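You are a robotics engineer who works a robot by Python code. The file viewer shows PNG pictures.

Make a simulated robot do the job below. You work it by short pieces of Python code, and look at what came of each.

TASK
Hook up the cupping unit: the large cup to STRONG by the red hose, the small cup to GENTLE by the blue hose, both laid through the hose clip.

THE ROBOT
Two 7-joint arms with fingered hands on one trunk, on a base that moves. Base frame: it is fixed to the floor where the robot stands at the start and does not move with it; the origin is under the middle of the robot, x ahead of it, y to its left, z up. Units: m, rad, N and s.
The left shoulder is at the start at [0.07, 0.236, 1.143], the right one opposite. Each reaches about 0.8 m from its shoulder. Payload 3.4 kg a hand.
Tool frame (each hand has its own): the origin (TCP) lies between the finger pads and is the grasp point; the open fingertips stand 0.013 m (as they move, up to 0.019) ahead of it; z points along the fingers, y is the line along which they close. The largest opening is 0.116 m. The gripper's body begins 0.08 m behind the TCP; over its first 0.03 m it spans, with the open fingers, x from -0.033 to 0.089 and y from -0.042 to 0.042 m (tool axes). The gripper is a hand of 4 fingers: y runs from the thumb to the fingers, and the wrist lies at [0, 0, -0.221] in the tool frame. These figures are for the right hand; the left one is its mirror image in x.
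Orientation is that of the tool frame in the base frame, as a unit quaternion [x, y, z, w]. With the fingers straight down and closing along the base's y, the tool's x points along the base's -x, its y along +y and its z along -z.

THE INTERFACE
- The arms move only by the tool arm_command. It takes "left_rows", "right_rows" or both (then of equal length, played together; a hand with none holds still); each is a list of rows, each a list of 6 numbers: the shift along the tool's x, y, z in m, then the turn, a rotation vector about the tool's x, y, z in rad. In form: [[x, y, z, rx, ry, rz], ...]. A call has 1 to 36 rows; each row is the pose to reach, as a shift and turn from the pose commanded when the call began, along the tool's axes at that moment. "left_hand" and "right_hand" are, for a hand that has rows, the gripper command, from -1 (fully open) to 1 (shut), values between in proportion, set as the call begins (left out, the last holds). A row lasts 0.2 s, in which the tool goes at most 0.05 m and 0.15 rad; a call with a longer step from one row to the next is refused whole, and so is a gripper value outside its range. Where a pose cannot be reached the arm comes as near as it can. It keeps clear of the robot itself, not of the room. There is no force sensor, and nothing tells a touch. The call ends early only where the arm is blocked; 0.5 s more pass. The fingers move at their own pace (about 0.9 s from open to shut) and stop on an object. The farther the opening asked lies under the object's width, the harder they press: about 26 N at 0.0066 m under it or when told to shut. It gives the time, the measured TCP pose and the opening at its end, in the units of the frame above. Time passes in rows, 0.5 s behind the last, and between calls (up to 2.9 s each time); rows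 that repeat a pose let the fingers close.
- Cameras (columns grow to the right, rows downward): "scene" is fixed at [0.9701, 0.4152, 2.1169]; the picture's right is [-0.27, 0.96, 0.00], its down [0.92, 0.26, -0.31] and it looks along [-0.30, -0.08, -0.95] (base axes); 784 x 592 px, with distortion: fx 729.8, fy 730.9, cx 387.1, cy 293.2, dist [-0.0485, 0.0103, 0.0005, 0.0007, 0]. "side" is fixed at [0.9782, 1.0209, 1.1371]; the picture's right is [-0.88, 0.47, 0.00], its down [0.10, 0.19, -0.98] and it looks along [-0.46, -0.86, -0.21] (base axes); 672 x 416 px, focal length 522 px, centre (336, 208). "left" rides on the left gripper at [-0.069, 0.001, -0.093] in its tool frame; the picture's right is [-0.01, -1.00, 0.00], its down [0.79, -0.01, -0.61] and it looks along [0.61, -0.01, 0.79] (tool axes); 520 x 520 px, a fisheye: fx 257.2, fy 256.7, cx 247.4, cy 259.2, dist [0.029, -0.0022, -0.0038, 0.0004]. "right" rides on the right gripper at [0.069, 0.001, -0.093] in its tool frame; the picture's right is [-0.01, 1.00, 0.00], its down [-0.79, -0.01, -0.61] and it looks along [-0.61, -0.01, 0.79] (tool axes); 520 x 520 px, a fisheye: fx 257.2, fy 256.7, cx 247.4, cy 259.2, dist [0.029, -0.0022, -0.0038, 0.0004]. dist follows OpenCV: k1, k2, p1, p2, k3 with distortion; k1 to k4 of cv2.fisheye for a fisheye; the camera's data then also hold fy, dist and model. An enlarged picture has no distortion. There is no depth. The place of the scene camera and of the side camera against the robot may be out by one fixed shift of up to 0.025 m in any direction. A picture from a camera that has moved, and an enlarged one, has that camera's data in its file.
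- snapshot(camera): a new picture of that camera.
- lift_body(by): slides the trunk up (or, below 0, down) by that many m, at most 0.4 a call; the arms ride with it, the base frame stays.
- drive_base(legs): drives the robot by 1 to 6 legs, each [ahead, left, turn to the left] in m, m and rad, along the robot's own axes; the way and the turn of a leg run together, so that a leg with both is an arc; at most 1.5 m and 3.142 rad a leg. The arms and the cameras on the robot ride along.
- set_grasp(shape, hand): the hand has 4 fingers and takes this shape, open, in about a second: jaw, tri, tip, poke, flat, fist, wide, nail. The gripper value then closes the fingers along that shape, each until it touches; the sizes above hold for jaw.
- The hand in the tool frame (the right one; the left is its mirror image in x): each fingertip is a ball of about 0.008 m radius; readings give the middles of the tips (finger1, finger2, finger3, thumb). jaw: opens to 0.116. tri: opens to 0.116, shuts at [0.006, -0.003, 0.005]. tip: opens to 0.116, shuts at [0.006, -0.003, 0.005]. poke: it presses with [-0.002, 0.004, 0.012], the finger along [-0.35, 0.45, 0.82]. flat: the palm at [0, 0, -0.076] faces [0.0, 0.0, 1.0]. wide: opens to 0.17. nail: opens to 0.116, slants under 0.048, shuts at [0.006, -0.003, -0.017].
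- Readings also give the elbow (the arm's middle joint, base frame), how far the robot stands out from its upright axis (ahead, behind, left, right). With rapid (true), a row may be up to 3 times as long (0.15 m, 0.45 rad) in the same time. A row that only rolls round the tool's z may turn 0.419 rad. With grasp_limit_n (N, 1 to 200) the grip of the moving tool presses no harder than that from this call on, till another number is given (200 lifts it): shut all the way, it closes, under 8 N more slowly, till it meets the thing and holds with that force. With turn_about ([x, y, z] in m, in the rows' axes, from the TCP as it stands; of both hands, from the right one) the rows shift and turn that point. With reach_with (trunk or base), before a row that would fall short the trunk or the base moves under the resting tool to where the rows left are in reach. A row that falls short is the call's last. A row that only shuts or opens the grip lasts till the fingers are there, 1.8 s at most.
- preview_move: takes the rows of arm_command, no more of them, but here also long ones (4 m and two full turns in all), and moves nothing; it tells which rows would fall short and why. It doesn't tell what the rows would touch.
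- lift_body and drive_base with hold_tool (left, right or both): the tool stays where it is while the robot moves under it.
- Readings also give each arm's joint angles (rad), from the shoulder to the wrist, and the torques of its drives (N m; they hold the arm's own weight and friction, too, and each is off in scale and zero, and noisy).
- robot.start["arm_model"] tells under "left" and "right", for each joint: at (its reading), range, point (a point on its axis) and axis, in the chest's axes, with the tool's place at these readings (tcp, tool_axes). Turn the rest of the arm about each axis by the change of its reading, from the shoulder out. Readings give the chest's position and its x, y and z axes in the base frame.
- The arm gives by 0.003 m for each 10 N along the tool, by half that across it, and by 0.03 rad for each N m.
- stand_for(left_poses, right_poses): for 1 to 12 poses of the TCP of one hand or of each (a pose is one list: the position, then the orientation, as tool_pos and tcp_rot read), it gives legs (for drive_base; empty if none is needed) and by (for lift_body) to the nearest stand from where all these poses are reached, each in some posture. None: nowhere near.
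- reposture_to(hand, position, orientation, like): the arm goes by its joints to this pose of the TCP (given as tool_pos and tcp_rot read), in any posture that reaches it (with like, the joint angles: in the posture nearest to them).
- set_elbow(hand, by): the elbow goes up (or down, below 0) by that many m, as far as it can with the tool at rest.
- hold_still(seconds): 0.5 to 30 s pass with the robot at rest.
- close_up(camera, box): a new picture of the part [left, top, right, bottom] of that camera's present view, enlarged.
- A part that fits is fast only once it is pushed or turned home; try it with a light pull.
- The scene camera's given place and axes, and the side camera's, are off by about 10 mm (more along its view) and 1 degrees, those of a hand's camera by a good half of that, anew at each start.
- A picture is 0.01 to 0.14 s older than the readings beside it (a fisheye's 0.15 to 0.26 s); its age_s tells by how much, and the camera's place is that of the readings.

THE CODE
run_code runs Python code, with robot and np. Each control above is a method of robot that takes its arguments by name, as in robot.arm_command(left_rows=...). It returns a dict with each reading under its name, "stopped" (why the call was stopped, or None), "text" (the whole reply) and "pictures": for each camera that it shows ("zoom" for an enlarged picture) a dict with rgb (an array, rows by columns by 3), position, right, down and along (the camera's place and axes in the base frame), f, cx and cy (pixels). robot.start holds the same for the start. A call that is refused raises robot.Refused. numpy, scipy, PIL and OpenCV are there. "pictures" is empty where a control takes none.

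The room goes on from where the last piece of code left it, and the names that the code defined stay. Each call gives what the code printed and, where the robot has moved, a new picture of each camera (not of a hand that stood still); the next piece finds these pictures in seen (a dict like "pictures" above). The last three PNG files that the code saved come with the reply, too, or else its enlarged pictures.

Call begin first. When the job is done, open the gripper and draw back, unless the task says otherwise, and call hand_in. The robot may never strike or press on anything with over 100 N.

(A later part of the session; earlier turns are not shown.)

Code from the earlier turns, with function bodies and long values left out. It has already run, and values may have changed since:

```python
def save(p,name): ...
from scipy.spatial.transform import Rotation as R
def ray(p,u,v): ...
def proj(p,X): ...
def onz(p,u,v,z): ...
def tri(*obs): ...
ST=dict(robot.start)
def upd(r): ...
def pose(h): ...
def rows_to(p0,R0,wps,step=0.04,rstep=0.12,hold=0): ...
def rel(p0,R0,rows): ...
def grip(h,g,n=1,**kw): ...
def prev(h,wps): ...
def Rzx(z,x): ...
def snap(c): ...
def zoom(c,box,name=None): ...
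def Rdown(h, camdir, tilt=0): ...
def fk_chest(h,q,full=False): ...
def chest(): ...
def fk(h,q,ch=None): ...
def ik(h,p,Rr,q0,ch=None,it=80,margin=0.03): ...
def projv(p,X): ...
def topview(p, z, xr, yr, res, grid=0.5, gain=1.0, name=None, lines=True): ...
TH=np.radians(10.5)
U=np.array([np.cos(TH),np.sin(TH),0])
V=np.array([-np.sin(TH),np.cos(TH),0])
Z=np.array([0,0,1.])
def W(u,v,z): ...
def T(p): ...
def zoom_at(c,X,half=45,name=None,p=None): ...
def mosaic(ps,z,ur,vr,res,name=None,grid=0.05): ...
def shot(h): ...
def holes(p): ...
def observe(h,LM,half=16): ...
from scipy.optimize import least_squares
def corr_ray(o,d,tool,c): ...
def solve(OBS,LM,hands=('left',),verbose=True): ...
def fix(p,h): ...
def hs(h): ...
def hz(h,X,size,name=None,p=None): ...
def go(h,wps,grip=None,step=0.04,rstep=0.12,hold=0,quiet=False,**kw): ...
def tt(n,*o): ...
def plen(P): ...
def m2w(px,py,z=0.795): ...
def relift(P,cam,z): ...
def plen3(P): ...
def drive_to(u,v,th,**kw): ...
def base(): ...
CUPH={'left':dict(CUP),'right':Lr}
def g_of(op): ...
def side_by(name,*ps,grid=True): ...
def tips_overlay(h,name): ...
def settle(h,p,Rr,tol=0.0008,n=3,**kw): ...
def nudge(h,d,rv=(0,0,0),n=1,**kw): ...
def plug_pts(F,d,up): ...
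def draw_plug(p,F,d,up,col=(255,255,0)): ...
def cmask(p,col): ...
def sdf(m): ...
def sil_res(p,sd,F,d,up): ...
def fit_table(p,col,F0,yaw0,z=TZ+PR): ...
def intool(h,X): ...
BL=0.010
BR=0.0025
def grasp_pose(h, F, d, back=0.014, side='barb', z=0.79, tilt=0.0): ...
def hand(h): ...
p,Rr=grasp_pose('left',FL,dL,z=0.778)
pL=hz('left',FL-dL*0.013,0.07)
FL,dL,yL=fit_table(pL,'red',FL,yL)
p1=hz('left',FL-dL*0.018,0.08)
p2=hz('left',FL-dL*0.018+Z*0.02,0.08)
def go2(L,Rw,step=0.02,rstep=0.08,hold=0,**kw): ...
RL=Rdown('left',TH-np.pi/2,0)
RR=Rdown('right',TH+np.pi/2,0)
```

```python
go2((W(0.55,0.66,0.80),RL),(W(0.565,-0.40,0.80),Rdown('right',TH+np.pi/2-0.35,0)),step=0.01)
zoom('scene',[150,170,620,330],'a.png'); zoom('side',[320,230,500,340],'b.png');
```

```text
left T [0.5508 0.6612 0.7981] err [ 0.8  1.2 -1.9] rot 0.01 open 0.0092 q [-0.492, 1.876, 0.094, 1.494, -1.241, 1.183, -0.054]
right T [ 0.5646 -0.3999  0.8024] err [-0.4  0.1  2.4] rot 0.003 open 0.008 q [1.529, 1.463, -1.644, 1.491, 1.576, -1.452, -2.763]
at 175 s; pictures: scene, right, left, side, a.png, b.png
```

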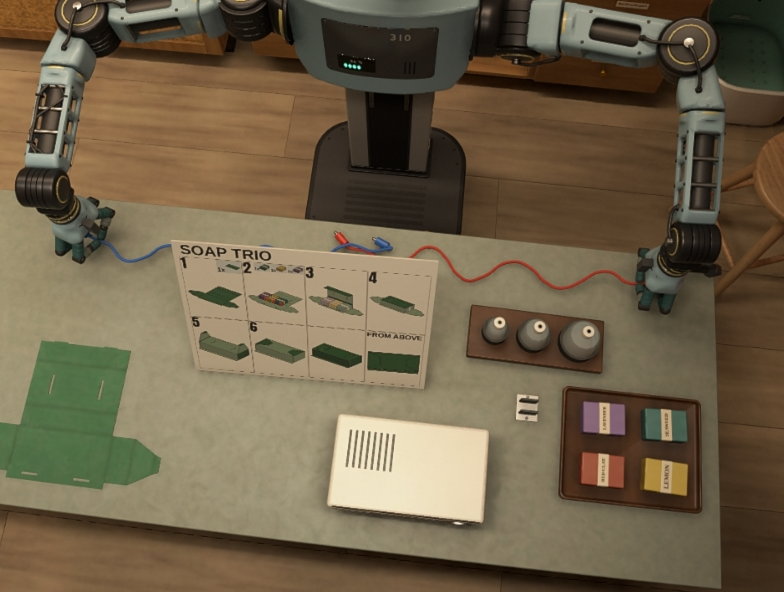

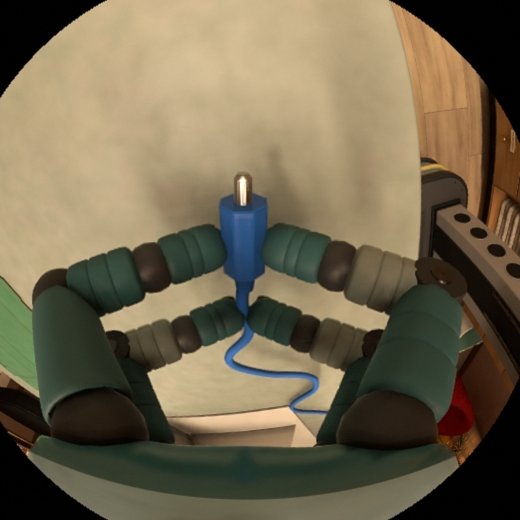

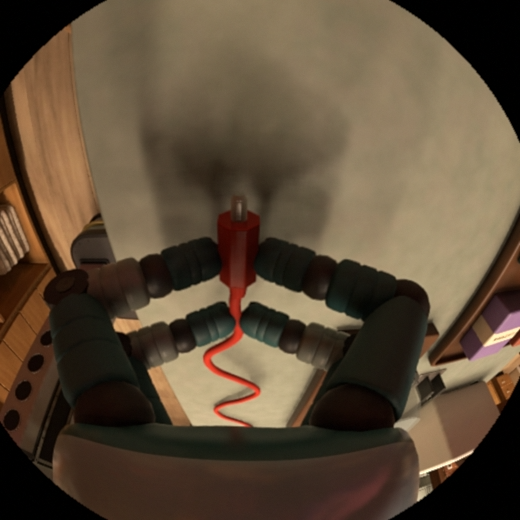

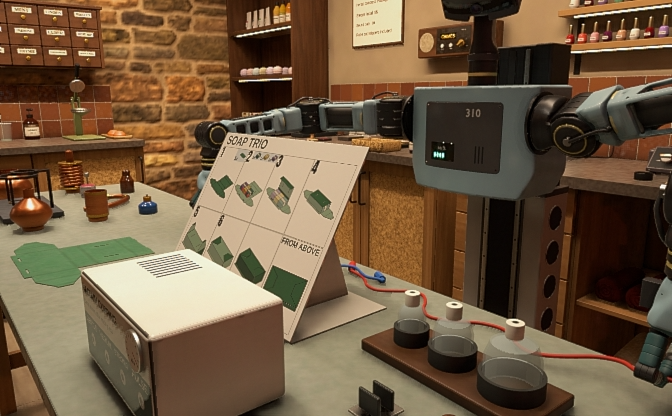

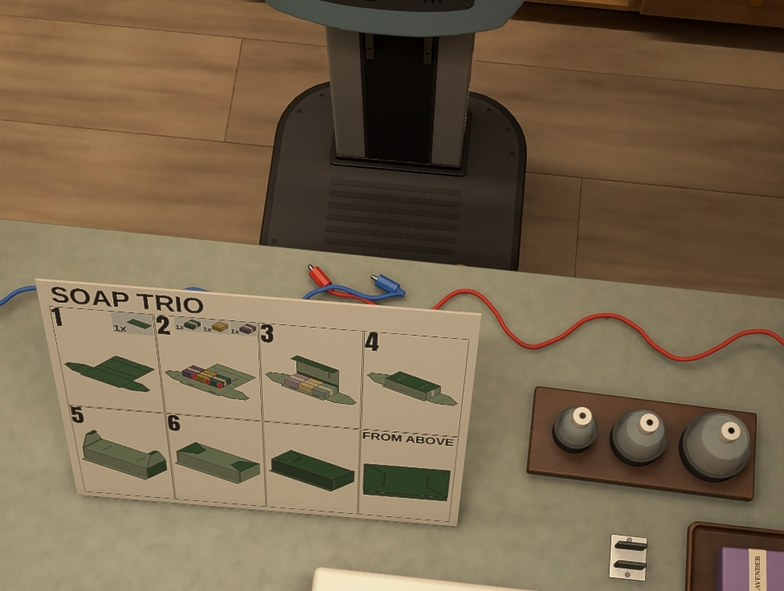

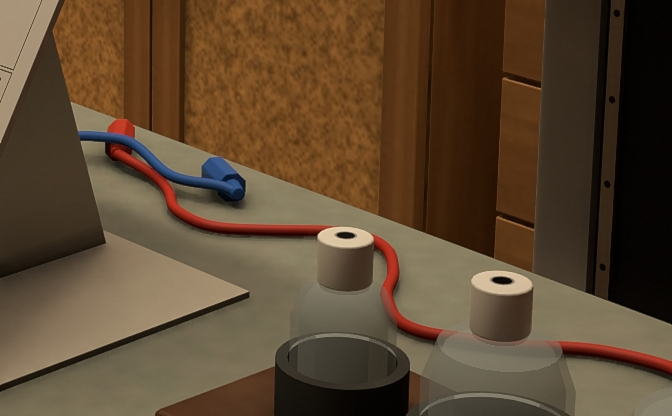

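```python
go2((W(0.555,0.70,0.80),RL),(W(0.57,-0.47,0.81),Rdown('right',TH+np.pi/2-0.55,0)),step=0.008)
zoom('scene',[250,190,470,300],'a.png'); zoom('side',[320,230,500,340],'b.png');
```

```text
left T [0.5555 0.7001 0.8009] err [0.5 0.1 0.9] rot 0.004 open 0.0092 q [-0.623, 1.906, 0.169, 1.319, -1.162, 1.19, -0.199]
right T [ 0.5705 -0.4693  0.8096] err [ 0.5  0.7 -0.4] rot 0.009 open 0.008 q [1.513, 1.395, -1.607, 1.171, 1.599, -1.478, -2.805]
at 179 s; pictures: scene, right, left, side, a.png, b.png
```

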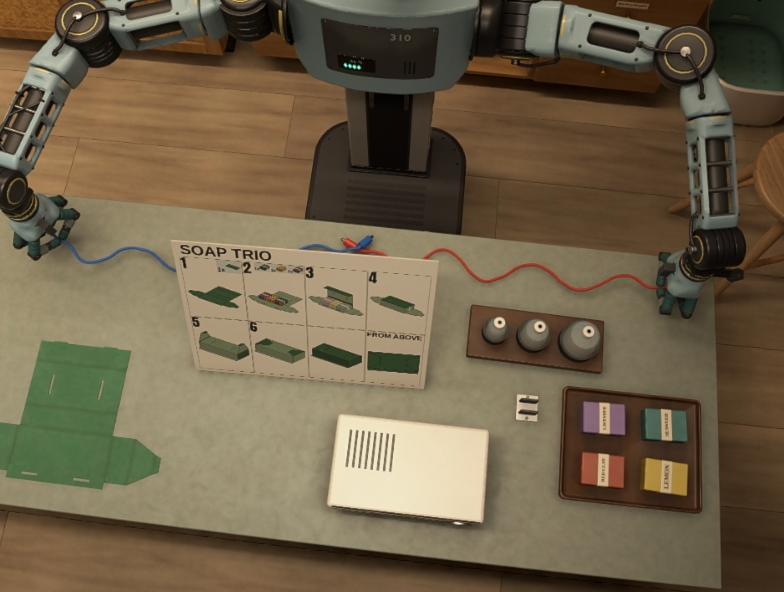

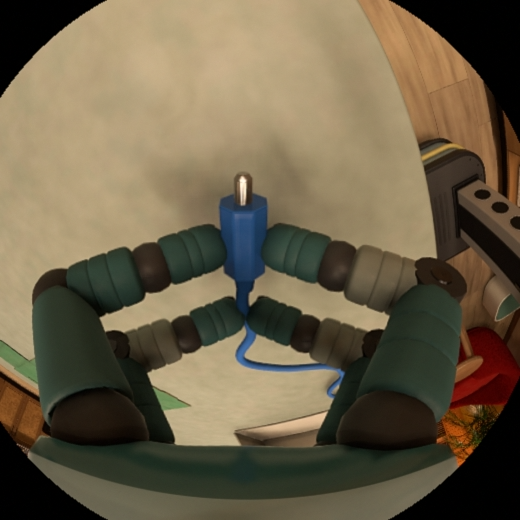

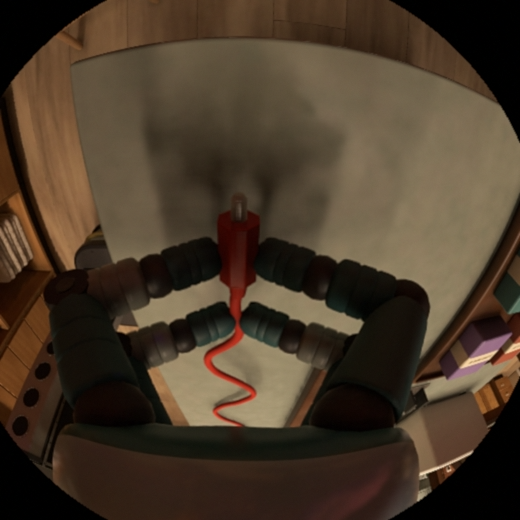

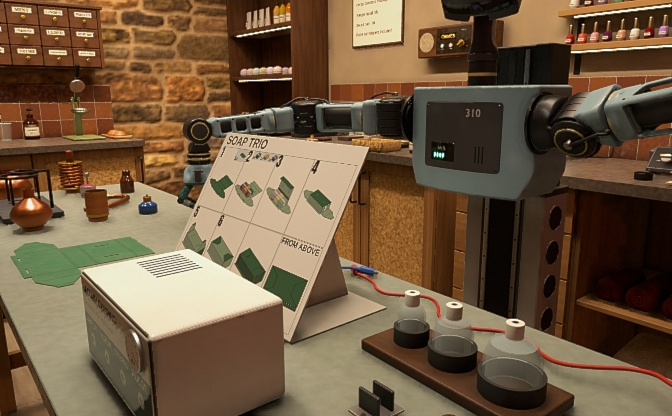

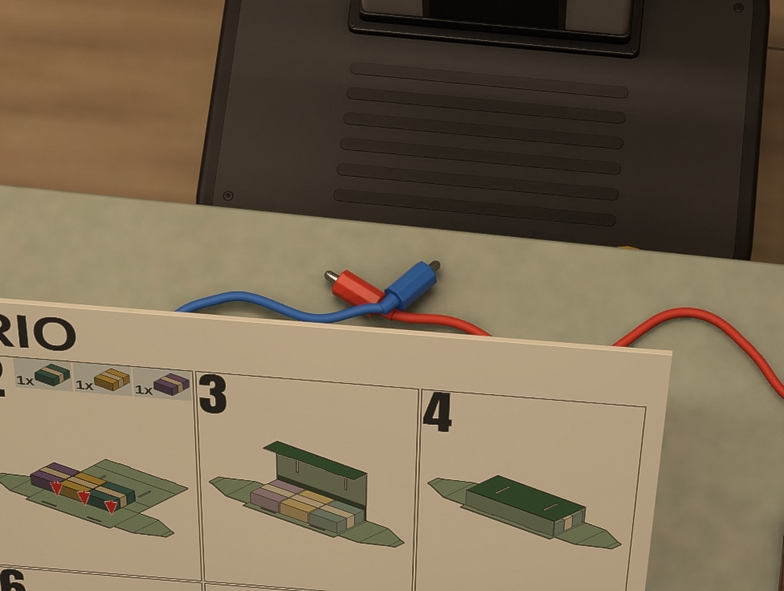

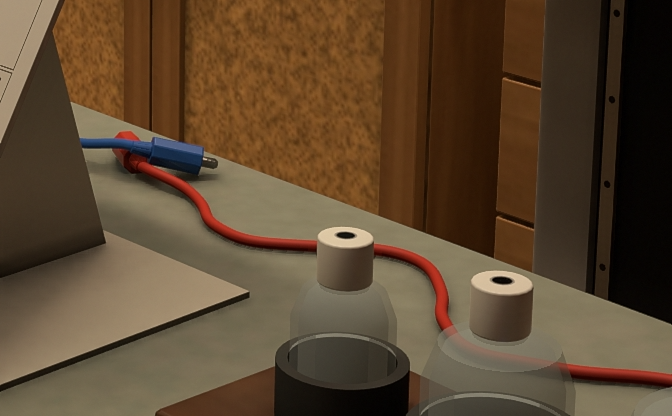

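```python
go2((W(0.555,0.73,0.80),RL),(W(0.57,-0.53,0.82),Rdown('right',TH+np.pi/2-0.75,0)),step=0.006)
zoom('scene',[250,190,470,300],'a.png'); zoom('side',[320,230,500,340],'b.png');
```

```text
left T [0.5558 0.728  0.7999] err [ 0.8 -2.  -0.1] rot 0.005 open 0.0092 q [-0.749, 1.934, 0.229, 1.168, -1.079, 1.201, -0.323]
right T [ 0.5694 -0.5292  0.8178] err [-0.6  0.8 -2.2] rot 0.015 open 0.008 q [1.506, 1.26, -1.571, 0.764, 1.609, -1.518, -2.894]
at 186 s; pictures: scene, right, left, side, a.png, b.png
```

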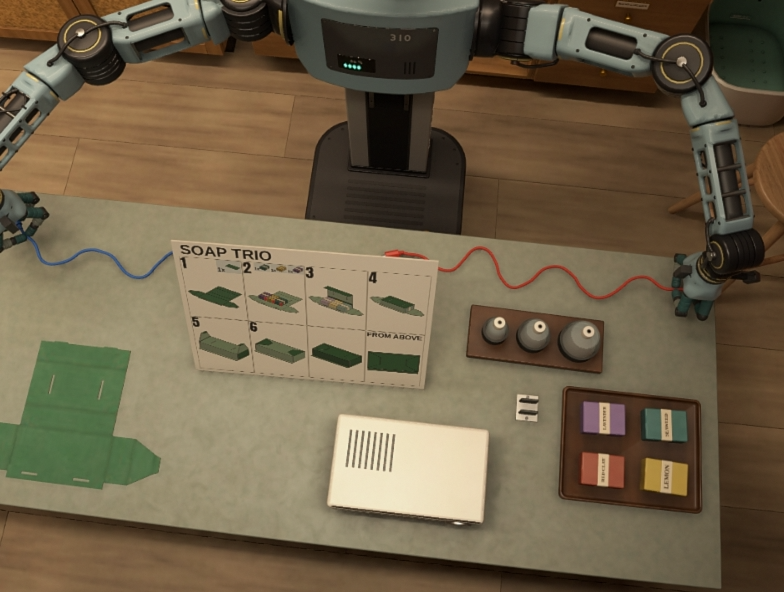

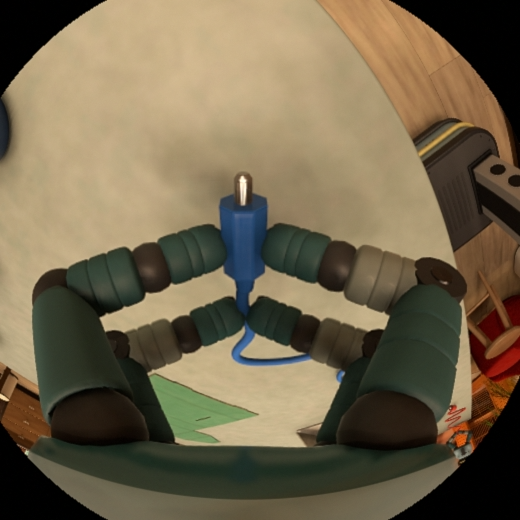

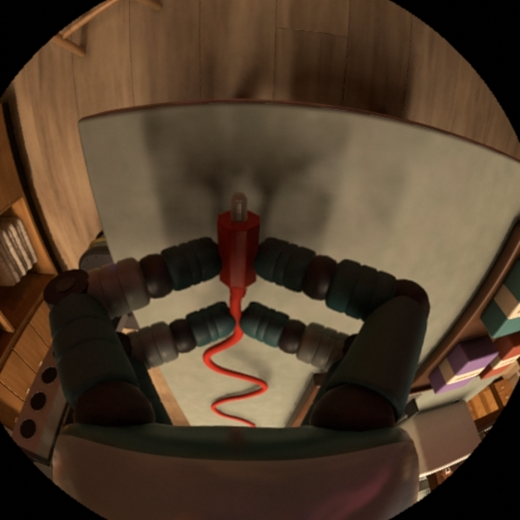

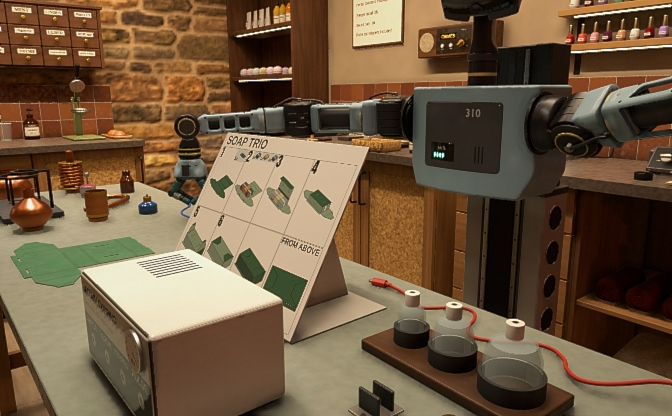

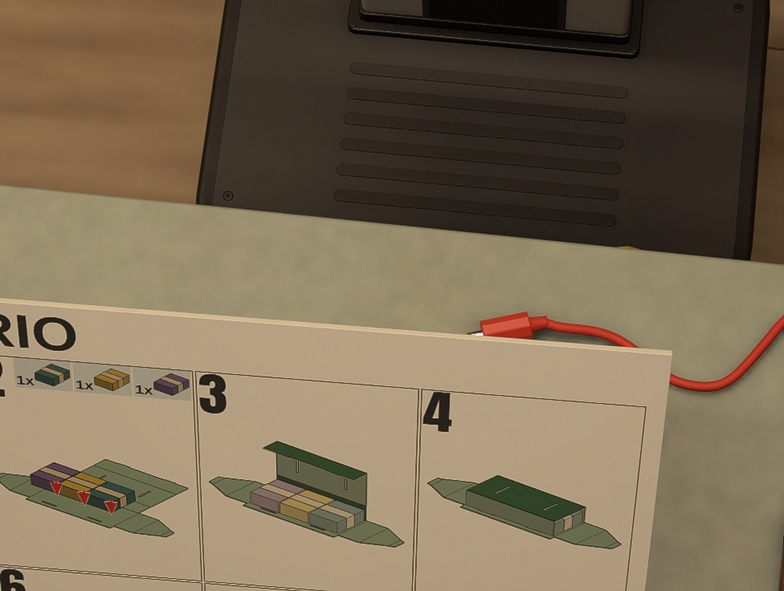

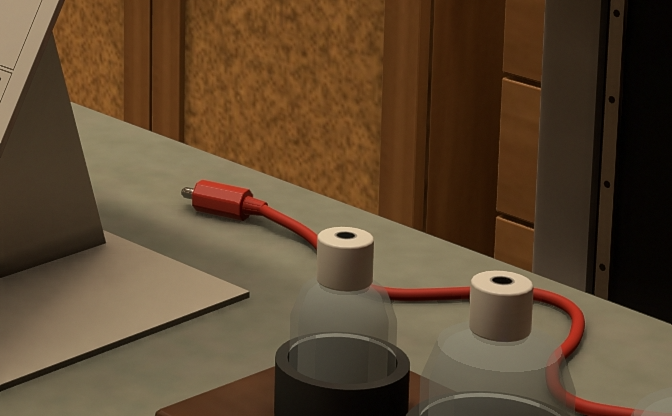

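```python
Rins=Rdown('left',TH,np.pi/2)
wps=[(W(0.555,0.70,0.90),RL),(W(0.57,0.66,0.94),Rdown('left',TH,0.2)),(W(0.63,0.60,0.97),Rdown('left',TH,0.9)),(W(0.66,0.55,0.97),Rins)]
prev('left',wps+[(W(0.689,0.533,0.915),Rins)])
q=np.array(ST['left_joint angles'])
for p,Rr in rows_to(*pose('left'),wps+[(W(0.689,0.533,0.915),Rins)],0.05,0.3):
    q,e=ik('left',p,Rr,q)
print(q,e,[T(x) for x in fk('left',q)[2]])
```

```text
every row is in reach
left fingertips at the last pose, as now bent (base frame): [[0.562, 0.635, 0.897], [0.562, 0.639, 0.935], [0.559, 0.655, 0.935], [0.557, 0.66, 0.898]]
[ 2.4117  2.0818 -2.5356  2.1124 -2.8323  0.1849  2.4248] 0.054364667813084806 [array([0.2008, 0.291 , 1.0647]), array([0.2005, 0.3579, 1.0648]), array([0.1734, 0.4295, 1.035 ]), array([0.1374, 0.6044, 0.9604]), array([0.2382, 0.61  , 0.9523]), array([0.4399, 0.5672, 0.9594]), array([0.4946, 0.5634, 0.9546])]
at 190 s; pictures: scene, side
```

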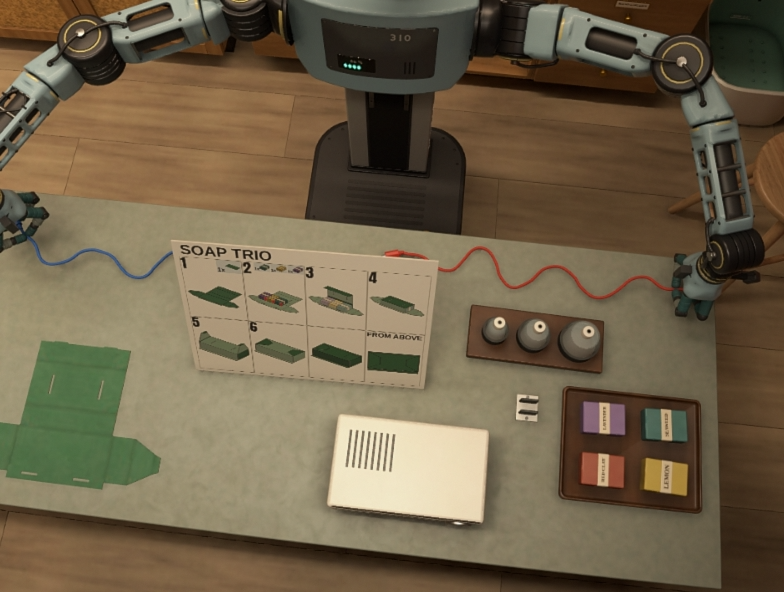

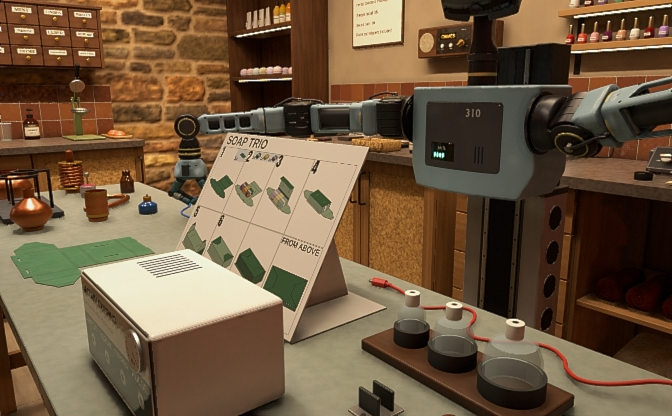

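```python
def track(h,wps,q=None,ch=None,p0=None,verbose=False):
    q=np.array(ST[h+'_joint angles'] if q is None else q); P0=p0 or pose(h); worst=0; mj=0; m6=9
    for p,Rr in rows_to(*P0,wps,0.02,0.08):
        qn,e=ik(h,p,Rr,q,ch); worst=max(worst,e); mj=max(mj,np.abs(qn-q).max()); q=qn; m6=min(m6,abs(q[5]))
    pts=fk(h,q,ch)[2]
    print(np.round(q,2),'worst',round(worst,4),'maxstep',round(mj,2),'min|q6|',round(m6,2),'elbow',np.round(T(pts[3]),2),'wrist',np.round(T(pts[5]),2))
    return q
for ya in(-0.9,-0.6,-0.3,0.3,0.6):
    Ri=Rdown('left',TH+ya,np.pi/2); zd=Ri.apply([0,0,1]); pf=W(0.671,0.533,0.915)+zd*0.0175
    print(ya,end=' ')
    track('left',[(W(0.555,0.70,0.90),RL),(W(0.57,0.66,0.94),Rdown('left',TH+ya,0.2)),(W(0.63,0.60,0.97),Rdown('left',TH+ya,0.9)),(pf+Z*0.05,Ri),(pf,Ri)])
```

```text
-0.9 [-1.12  1.93  0.38  1.25  0.75  1.22 -0.69] worst 0.0002 maxstep 0.16 min|q6| 1.07 elbow [0.31 0.61 1.09] wrist [0.54 0.69 0.92]
-0.6 [ 0.89  1.55 -1.35  1.59  0.59  0.7  -0.75] worst 0.0002 maxstep 0.16 min|q6| 0.61 elbow [0.23 0.63 1.05] wrist [0.5  0.65 0.92]
-0.3 [ 2.1   1.68 -2.54  1.86  1.23  0.4  -1.43] worst 0.0002 maxstep 0.73 min|q6| 0.12 elbow [0.2  0.63 1.04] wrist [0.48 0.59 0.92]
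0.3 [ 1.89  1.62 -1.99  2.17 -2.83  0.81  2.97] worst 0.1105 maxstep 0.4 min|q6| 0.47 elbow [0.22 0.63 1.06] wrist [0.49 0.5  1.04]
0.6 [ 1.19  1.43 -1.22  2.15 -2.83  1.27  2.97] worst 0.1237 maxstep 0.51 min|q6| 0.6 elbow [0.26 0.63 1.05] wrist [0.51 0.45 1.05]
at 190 s; pictures: none, as the robot has not moved
```

```python
ya=-0.75; Ri=Rdown('left',TH+ya,np.pi/2); zd=Ri.apply([0,0,1]); pf=W(0.671,0.533,0.915)+zd*0.0175
go('left',[(W(0.555,0.70,0.90),RL),(W(0.58,0.66,0.95),Rdown('left',TH+ya,0.2)),(W(0.63,0.60,0.98),Rdown('left',TH+ya,0.9)),(pf+Z*0.055,Ri),(pf+Z*0.04,Ri)],step=0.02,rstep=0.08,hold=3)
hand('left')
HL=CUPH['left']['L']
v1=hz('left',HL+Z*0.035,0.11); v2=zoom_at('side',HL+Z*0.04,45); v3=zoom_at('scene',HL+Z*0.03,40)
side_by('a.png',v1,v2); side_by('b.png',v3)
```

```text
left at T [0.6825 0.5216 0.9569] err [-1.3  0.5  1.9] rot err 0.005 open 0.0085 q [0.583, 1.543, -0.883, 1.513, 0.276, 0.841, -0.414]
left T [0.6825 0.5216 0.9569] open 0.0085 tips [[-19.0, 11.2, -19.1], [19.1, 9.2, -17.1], [18.9, -7.9, -18.3], [-18.0, -12.8, -18.7]] tq [10.5, 8.79, 6.83, -0.66, 0.69, 0.28, -0.01]
at 206 s; pictures: scene, left, side, a.png, b.png
```

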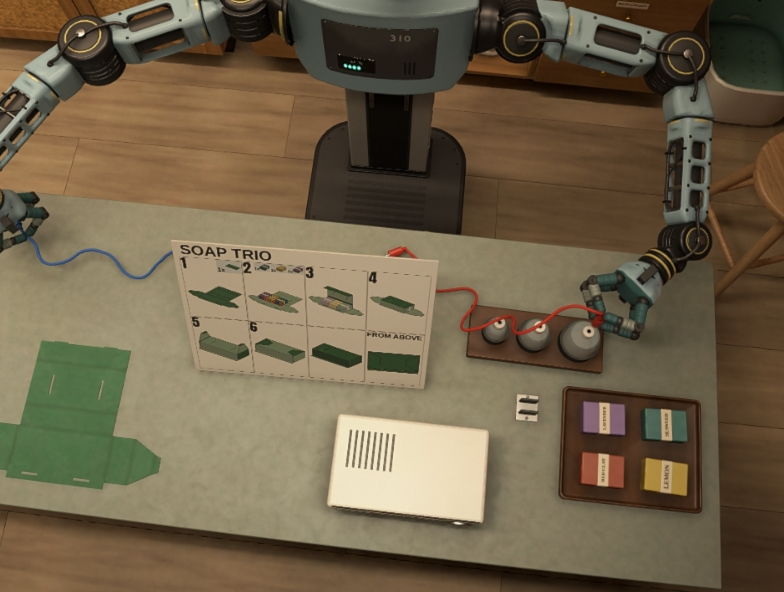

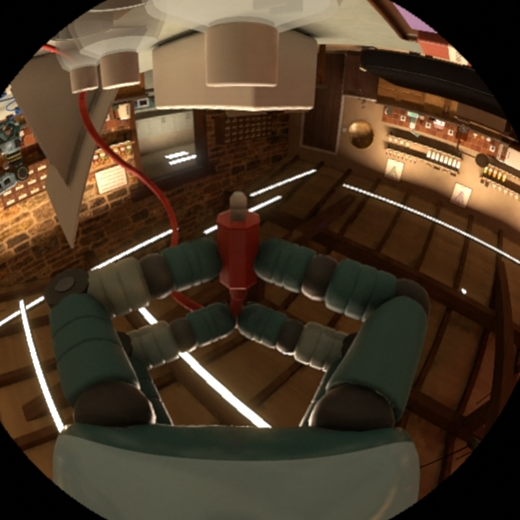

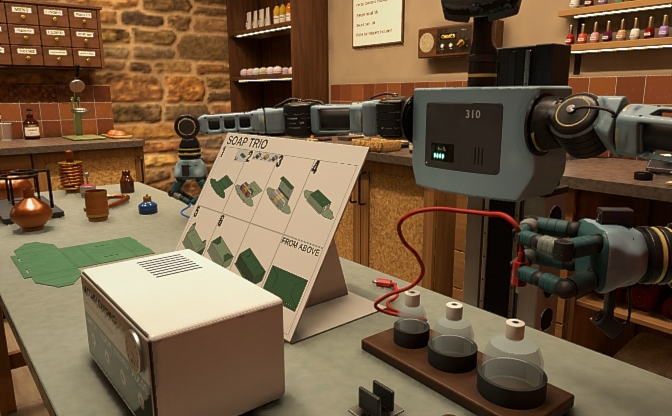

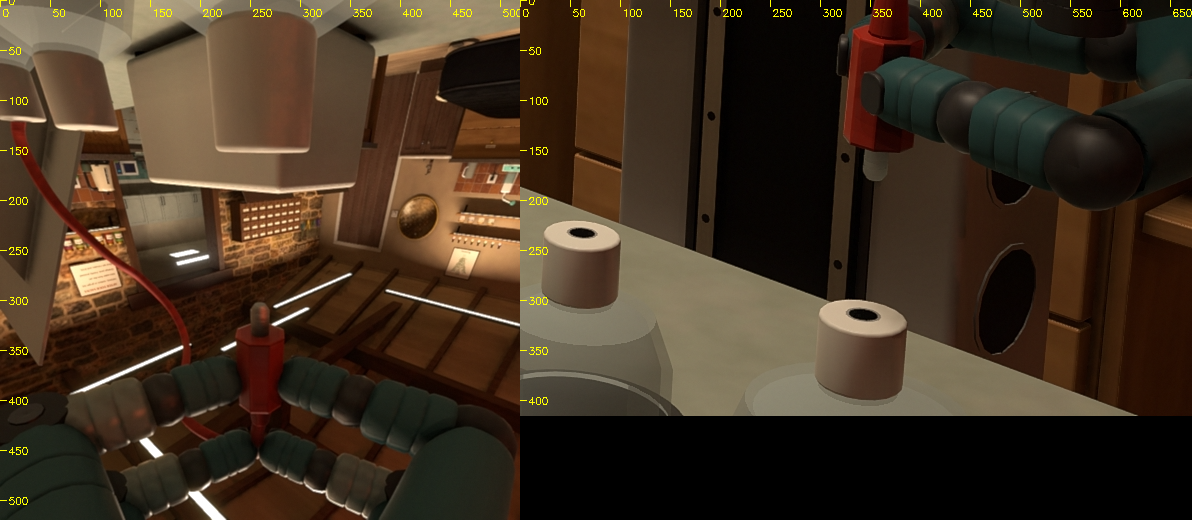

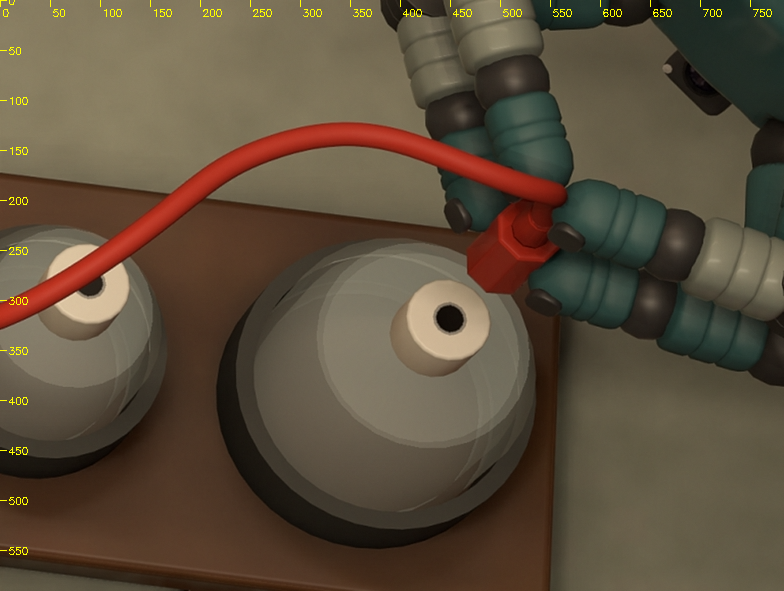

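```python
def anchor(p,uv,X):
    q=dict(p); o,d=ray(p,*uv); q['position']=o+((X-o)-d*((X-o)@d)); return q
def fit_plug(views,col,F0,d0,up0,roll=True):
    sds=[sdf(cmask(p,col)) for p in views]; _,_,e1,e2=plug_pts(F0,d0,up0)
    def un(x):
        Rr=R.from_rotvec((e1*x[3]+e2*x[4]+d0*x[5])/50); return F0+x[:3]/1000,Rr.apply(d0),Rr.apply(e1)
    def f(x): return np.r_[np.concatenate([sil_res(p,sd,*un(x)) for p,sd in zip(views,sds)]),x[5]*0.05]
    x=np.zeros(6)
    for sc in(2,0.7,0.25): s=least_squares(f,x,loss='cauchy',f_scale=sc,jac='3-point',diff_step=None); x=s.x
    return un(x)
v1=hz('left',HL+Z*0.035,0.11); v2=zoom_at('side',HL+Z*0.04,45); v3=zoom_at('scene',HL+Z*0.03,40)
a2=anchor(v2,(343,315),HL); a3=anchor(v3,(449,318),HL)
print('neck pred',proj(v1,HL))
tip,e=tri((v1,259,311),(a2,356,171)); print('tip centre - hole',T(tip)-T(HL),e,'in tool',intool('left',tip))
Rt=pose('left')[1]
F,d,up=fit_plug([v1,a2,a3],'red',tip+Z*(BL-BR),-Z,Rt.apply([0,0,1]))
print(T(F)-T(HL),T(d),intool('left',F),Rt.inv().apply(d))
side_by('a.png',draw_plug(v1,F,d,up),draw_plug(a2,F,d,up)); side_by('b.png',draw_plug(a3,F,d,up))
```

```text
neck pred [263.3618 173.65  ]
tip centre - hole [-0.0019 -0.0009  0.0348] [0.0005 0.0005] in tool [-0.0385  0.0008 -0.0147]
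[-0.0022  0.0004  0.0432] [-0.0319  0.047  -0.9984] [-0.0302  0.     -0.0158] [-0.9984 -0.0093 -0.056 ]
at 211 s; pictures: a.png, b.png
```

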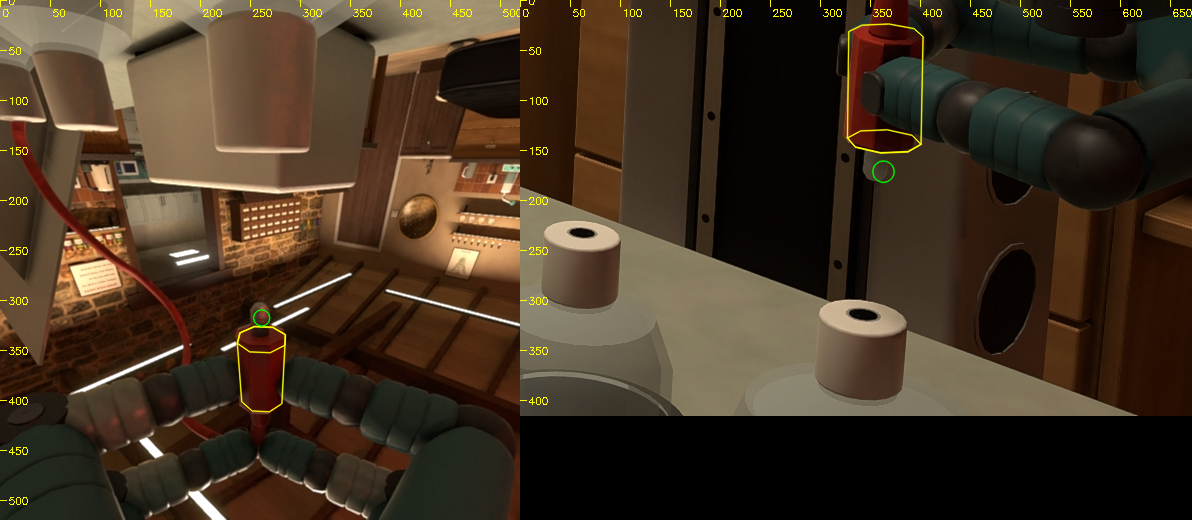

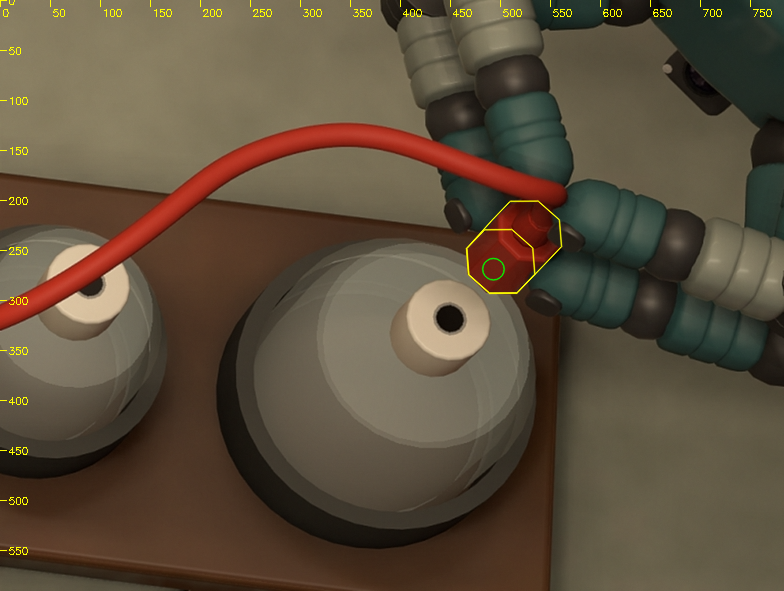

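```python
nudge('left',U*0.0018+V*0.0005-Z*0.027,n=6); upd(robot.hold_still(seconds=0.5)); hand('left')
def cupviews(h,H,name='a.png'):
    v1=hz(h,H+Z*0.008,0.06); v2=zoom_at('side',H+Z*0.012,24); side_by(name,v1,v2); return v1,v2
v1,v2=cupviews('left',HL)
```

```text
left T [0.6833 0.5221 0.9305] open 0.0085 tips [[-19.0, 11.2, -19.1], [19.1, 9.2, -17.1], [18.9, -7.9, -18.3], [-18.0, -12.8, -18.7]] tq [10.84, 9.08, 6.61, -0.85, 0.71, 0.34, 0.01]
at 219 s; pictures: scene, left, side, a.png
```

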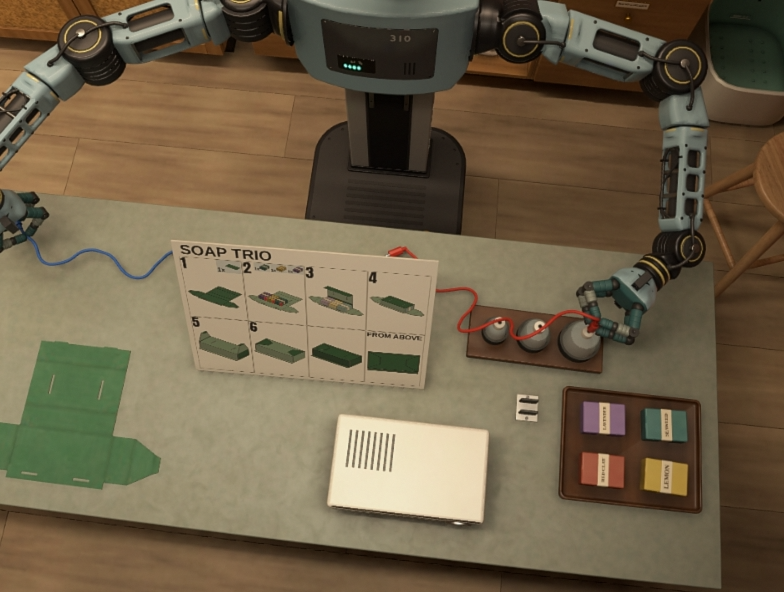

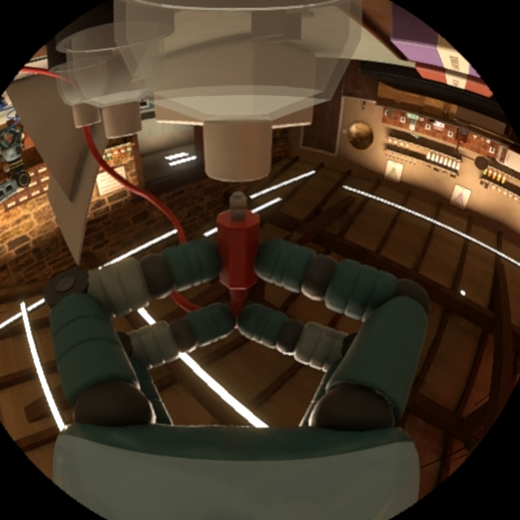

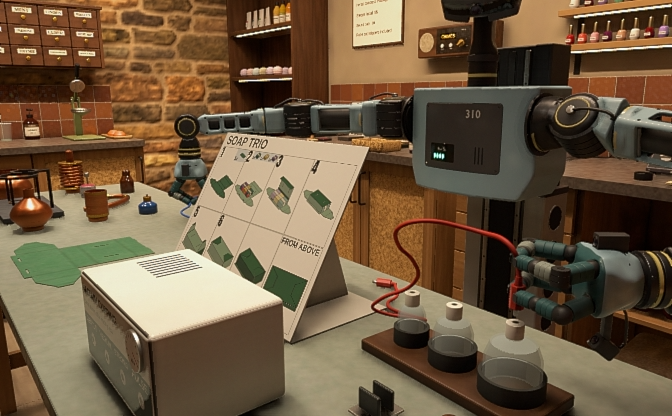

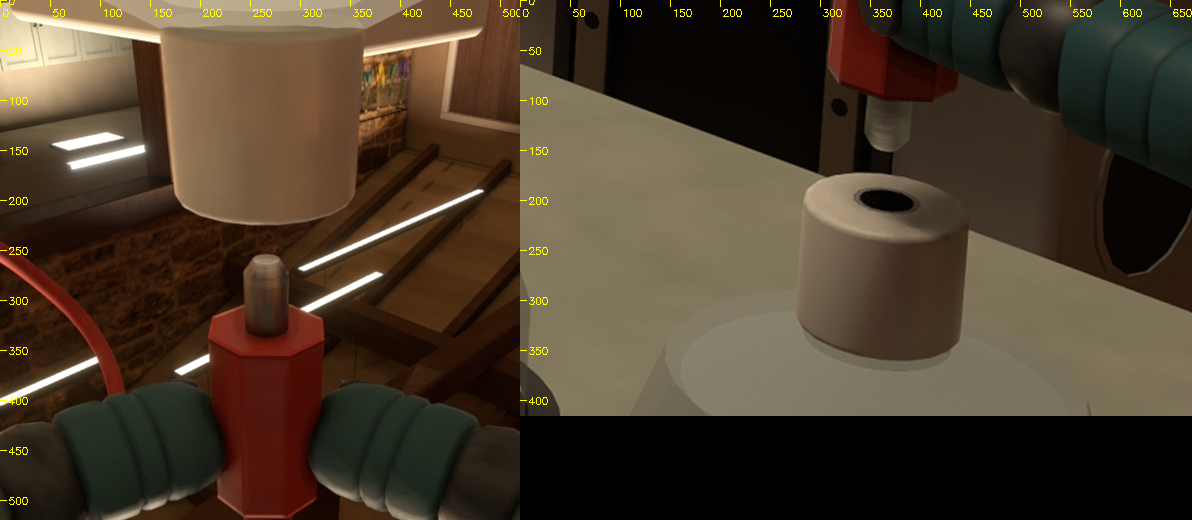

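```python
nudge('left',-Z*0.005,n=3); hand('left'); v1,v2=cupviews('left',HL,'a.png')
nudge('left',-Z*0.005,n=3); hand('left'); v1,v2=cupviews('left',HL,'b.png')
```

```text
left T [0.6838 0.5229 0.9243] open 0.0085 tips [[-19.0, 11.2, -19.1], [19.1, 9.2, -17.1], [18.9, -7.9, -18.3], [-18.0, -12.8, -18.7]] tq [10.19, 8.44, 6.24, -0.57, 0.66, 0.32, 0.0]
left T [0.6825 0.5222 0.9204] open 0.0085 tips [[-19.0, 11.2, -19.1], [19.1, 9.2, -17.1], [18.9, -7.9, -18.3], [-18.0, -12.8, -18.7]] tq [8.16, 7.69, 4.79, -0.7, 0.27, 0.08, -0.03]
at 229 s; pictures: scene, left, side, a.png, b.png
```

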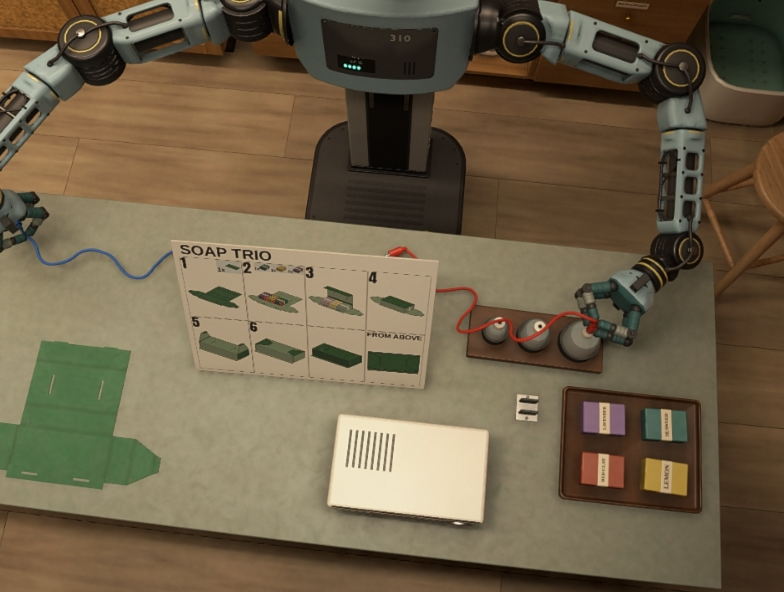

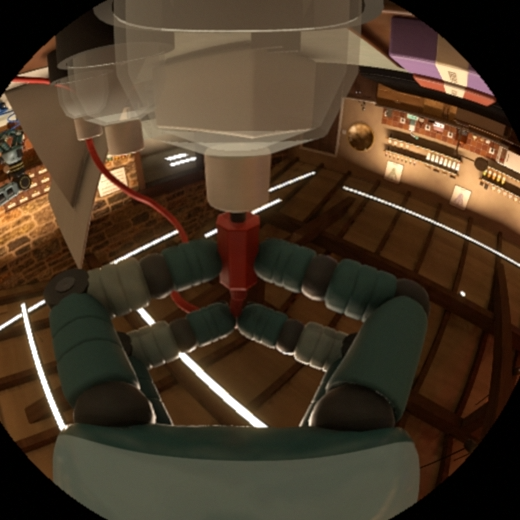

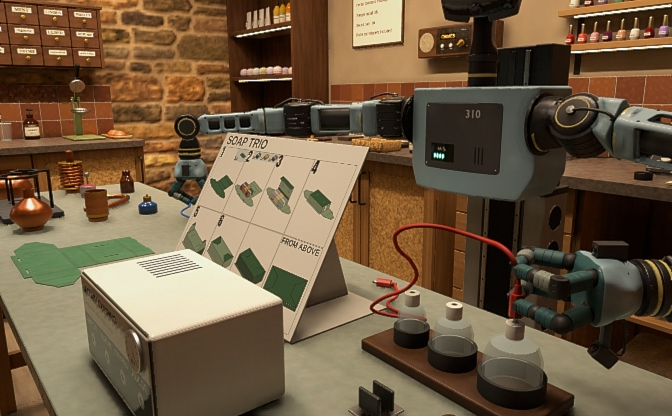

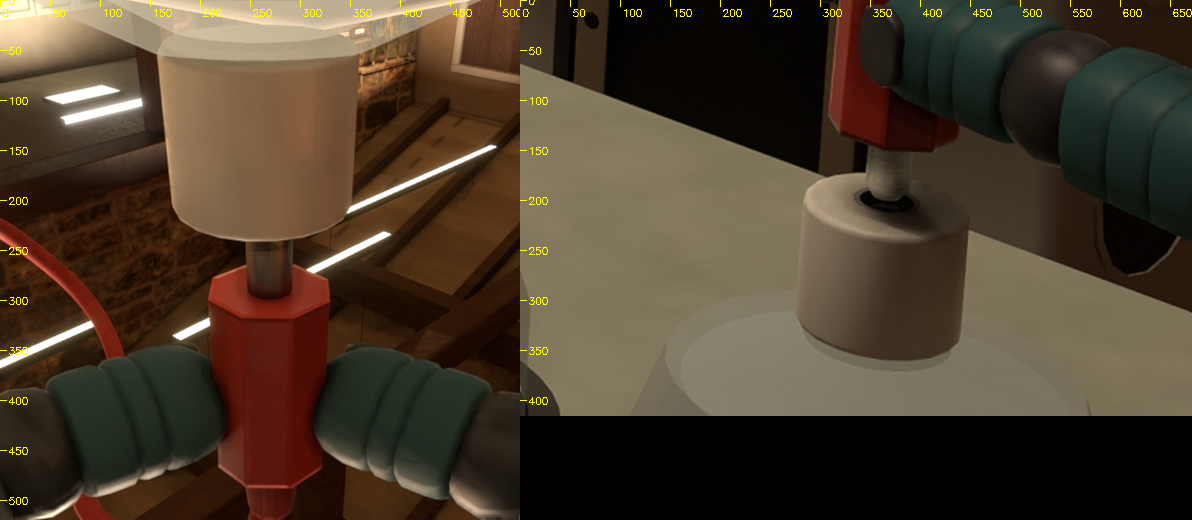

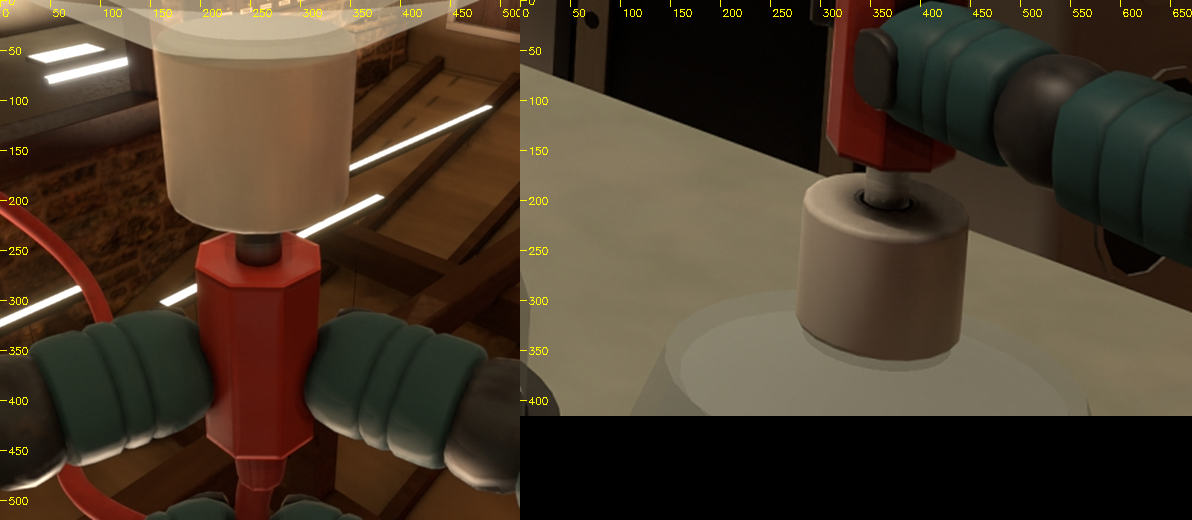

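```python
nudge('left',-Z*0.003,n=3,grasp_limit_n=14,left_hand=1.0); hand('left'); v1,v2=cupviews('left',HL,'a.png')
nudge('left',-Z*0.003,n=3); hand('left'); v1,v2=cupviews('left',HL,'b.png')
```

```text
left T [0.6831 0.521  0.918 ] open 0.0085 tips [[-19.0, 11.2, -19.1], [19.1, 8.1, -17.1], [18.9, -7.9, -18.3], [-18.0, -12.8, -18.7]] tq [6.71, 7.58, 3.73, -0.41, 0.09, 0.11, -0.03]
left T [0.6828 0.5214 0.9166] open 0.0084 tips [[-19.0, 11.2, -19.1], [19.1, 8.1, -17.1], [18.9, -7.9, -18.3], [-18.0, -12.8, -18.7]] tq [4.66, 7.09, 2.2, -1.29, -0.41, -0.39, 0.03]
at 239 s; pictures: scene, left, side, a.png, b.png
```

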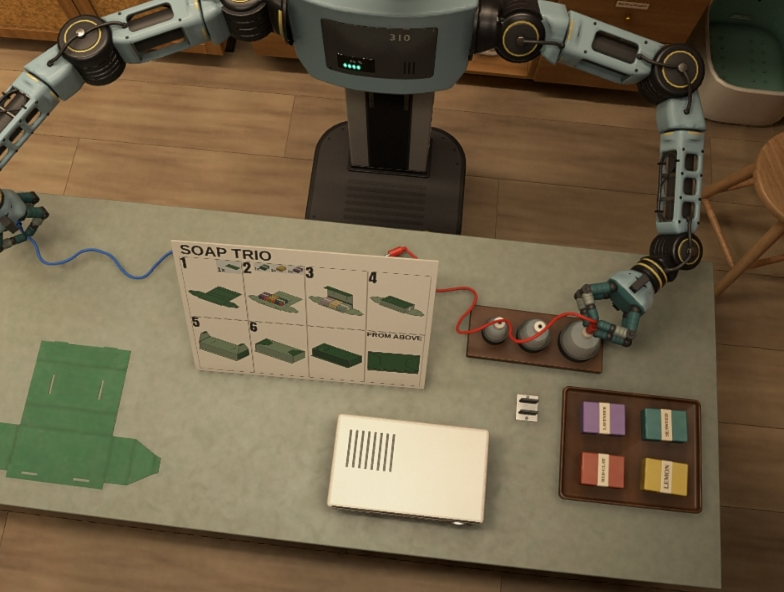

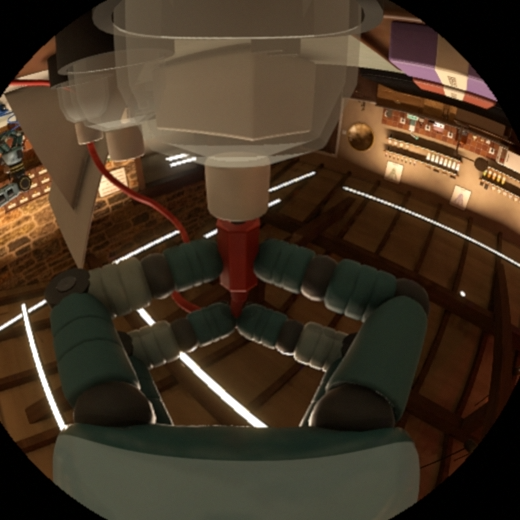

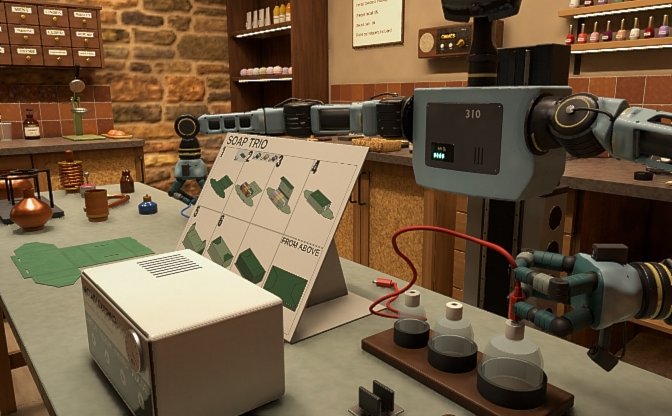

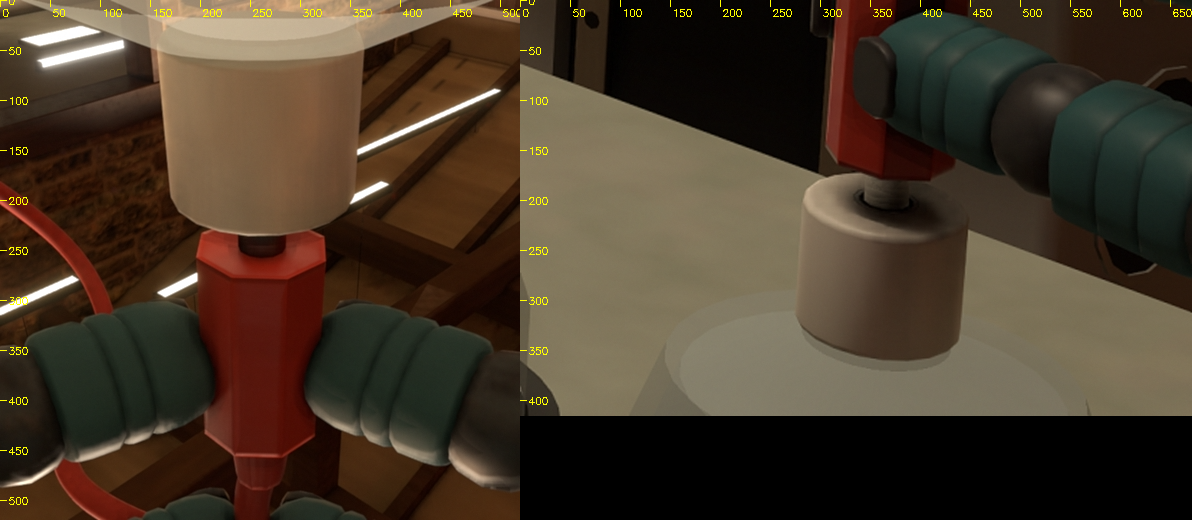

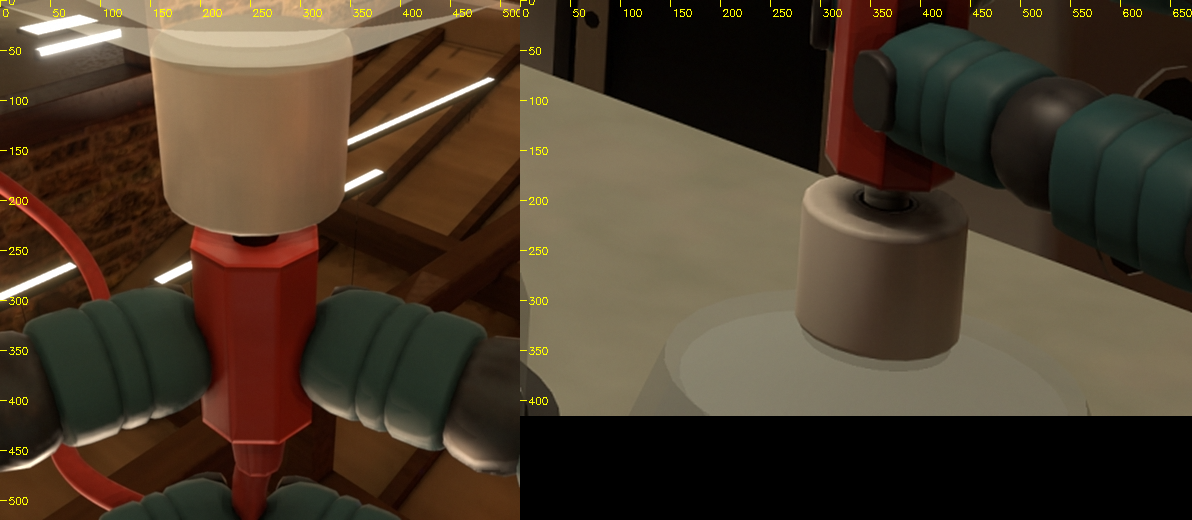

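```python
nudge('left',-Z*0.003,n=3); hand('left'); v1,v2=cupviews('left',HL,'a.png')
nudge('left',-Z*0.002,n=2); hand('left'); v1,v2=cupviews('left',HL,'b.png')
```

```text
left T [0.6837 0.5214 0.9135] open 0.0084 tips [[-19.0, 11.2, -19.1], [19.1, 8.1, -17.1], [18.9, -7.9, -18.3], [-18.0, -12.8, -18.7]] tq [4.29, 8.03, 2.19, -0.8, -0.31, -0.32, -0.05]
left T [0.6833 0.5218 0.913 ] open 0.0084 tips [[-19.0, 11.2, -19.1], [19.1, 8.1, -17.1], [18.9, -7.9, -18.3], [-18.0, -12.8, -18.7]] tq [3.22, 7.91, 1.31, -1.16, -0.53, -0.44, -0.07]
at 245 s; pictures: scene, left, side, a.png, b.png
```

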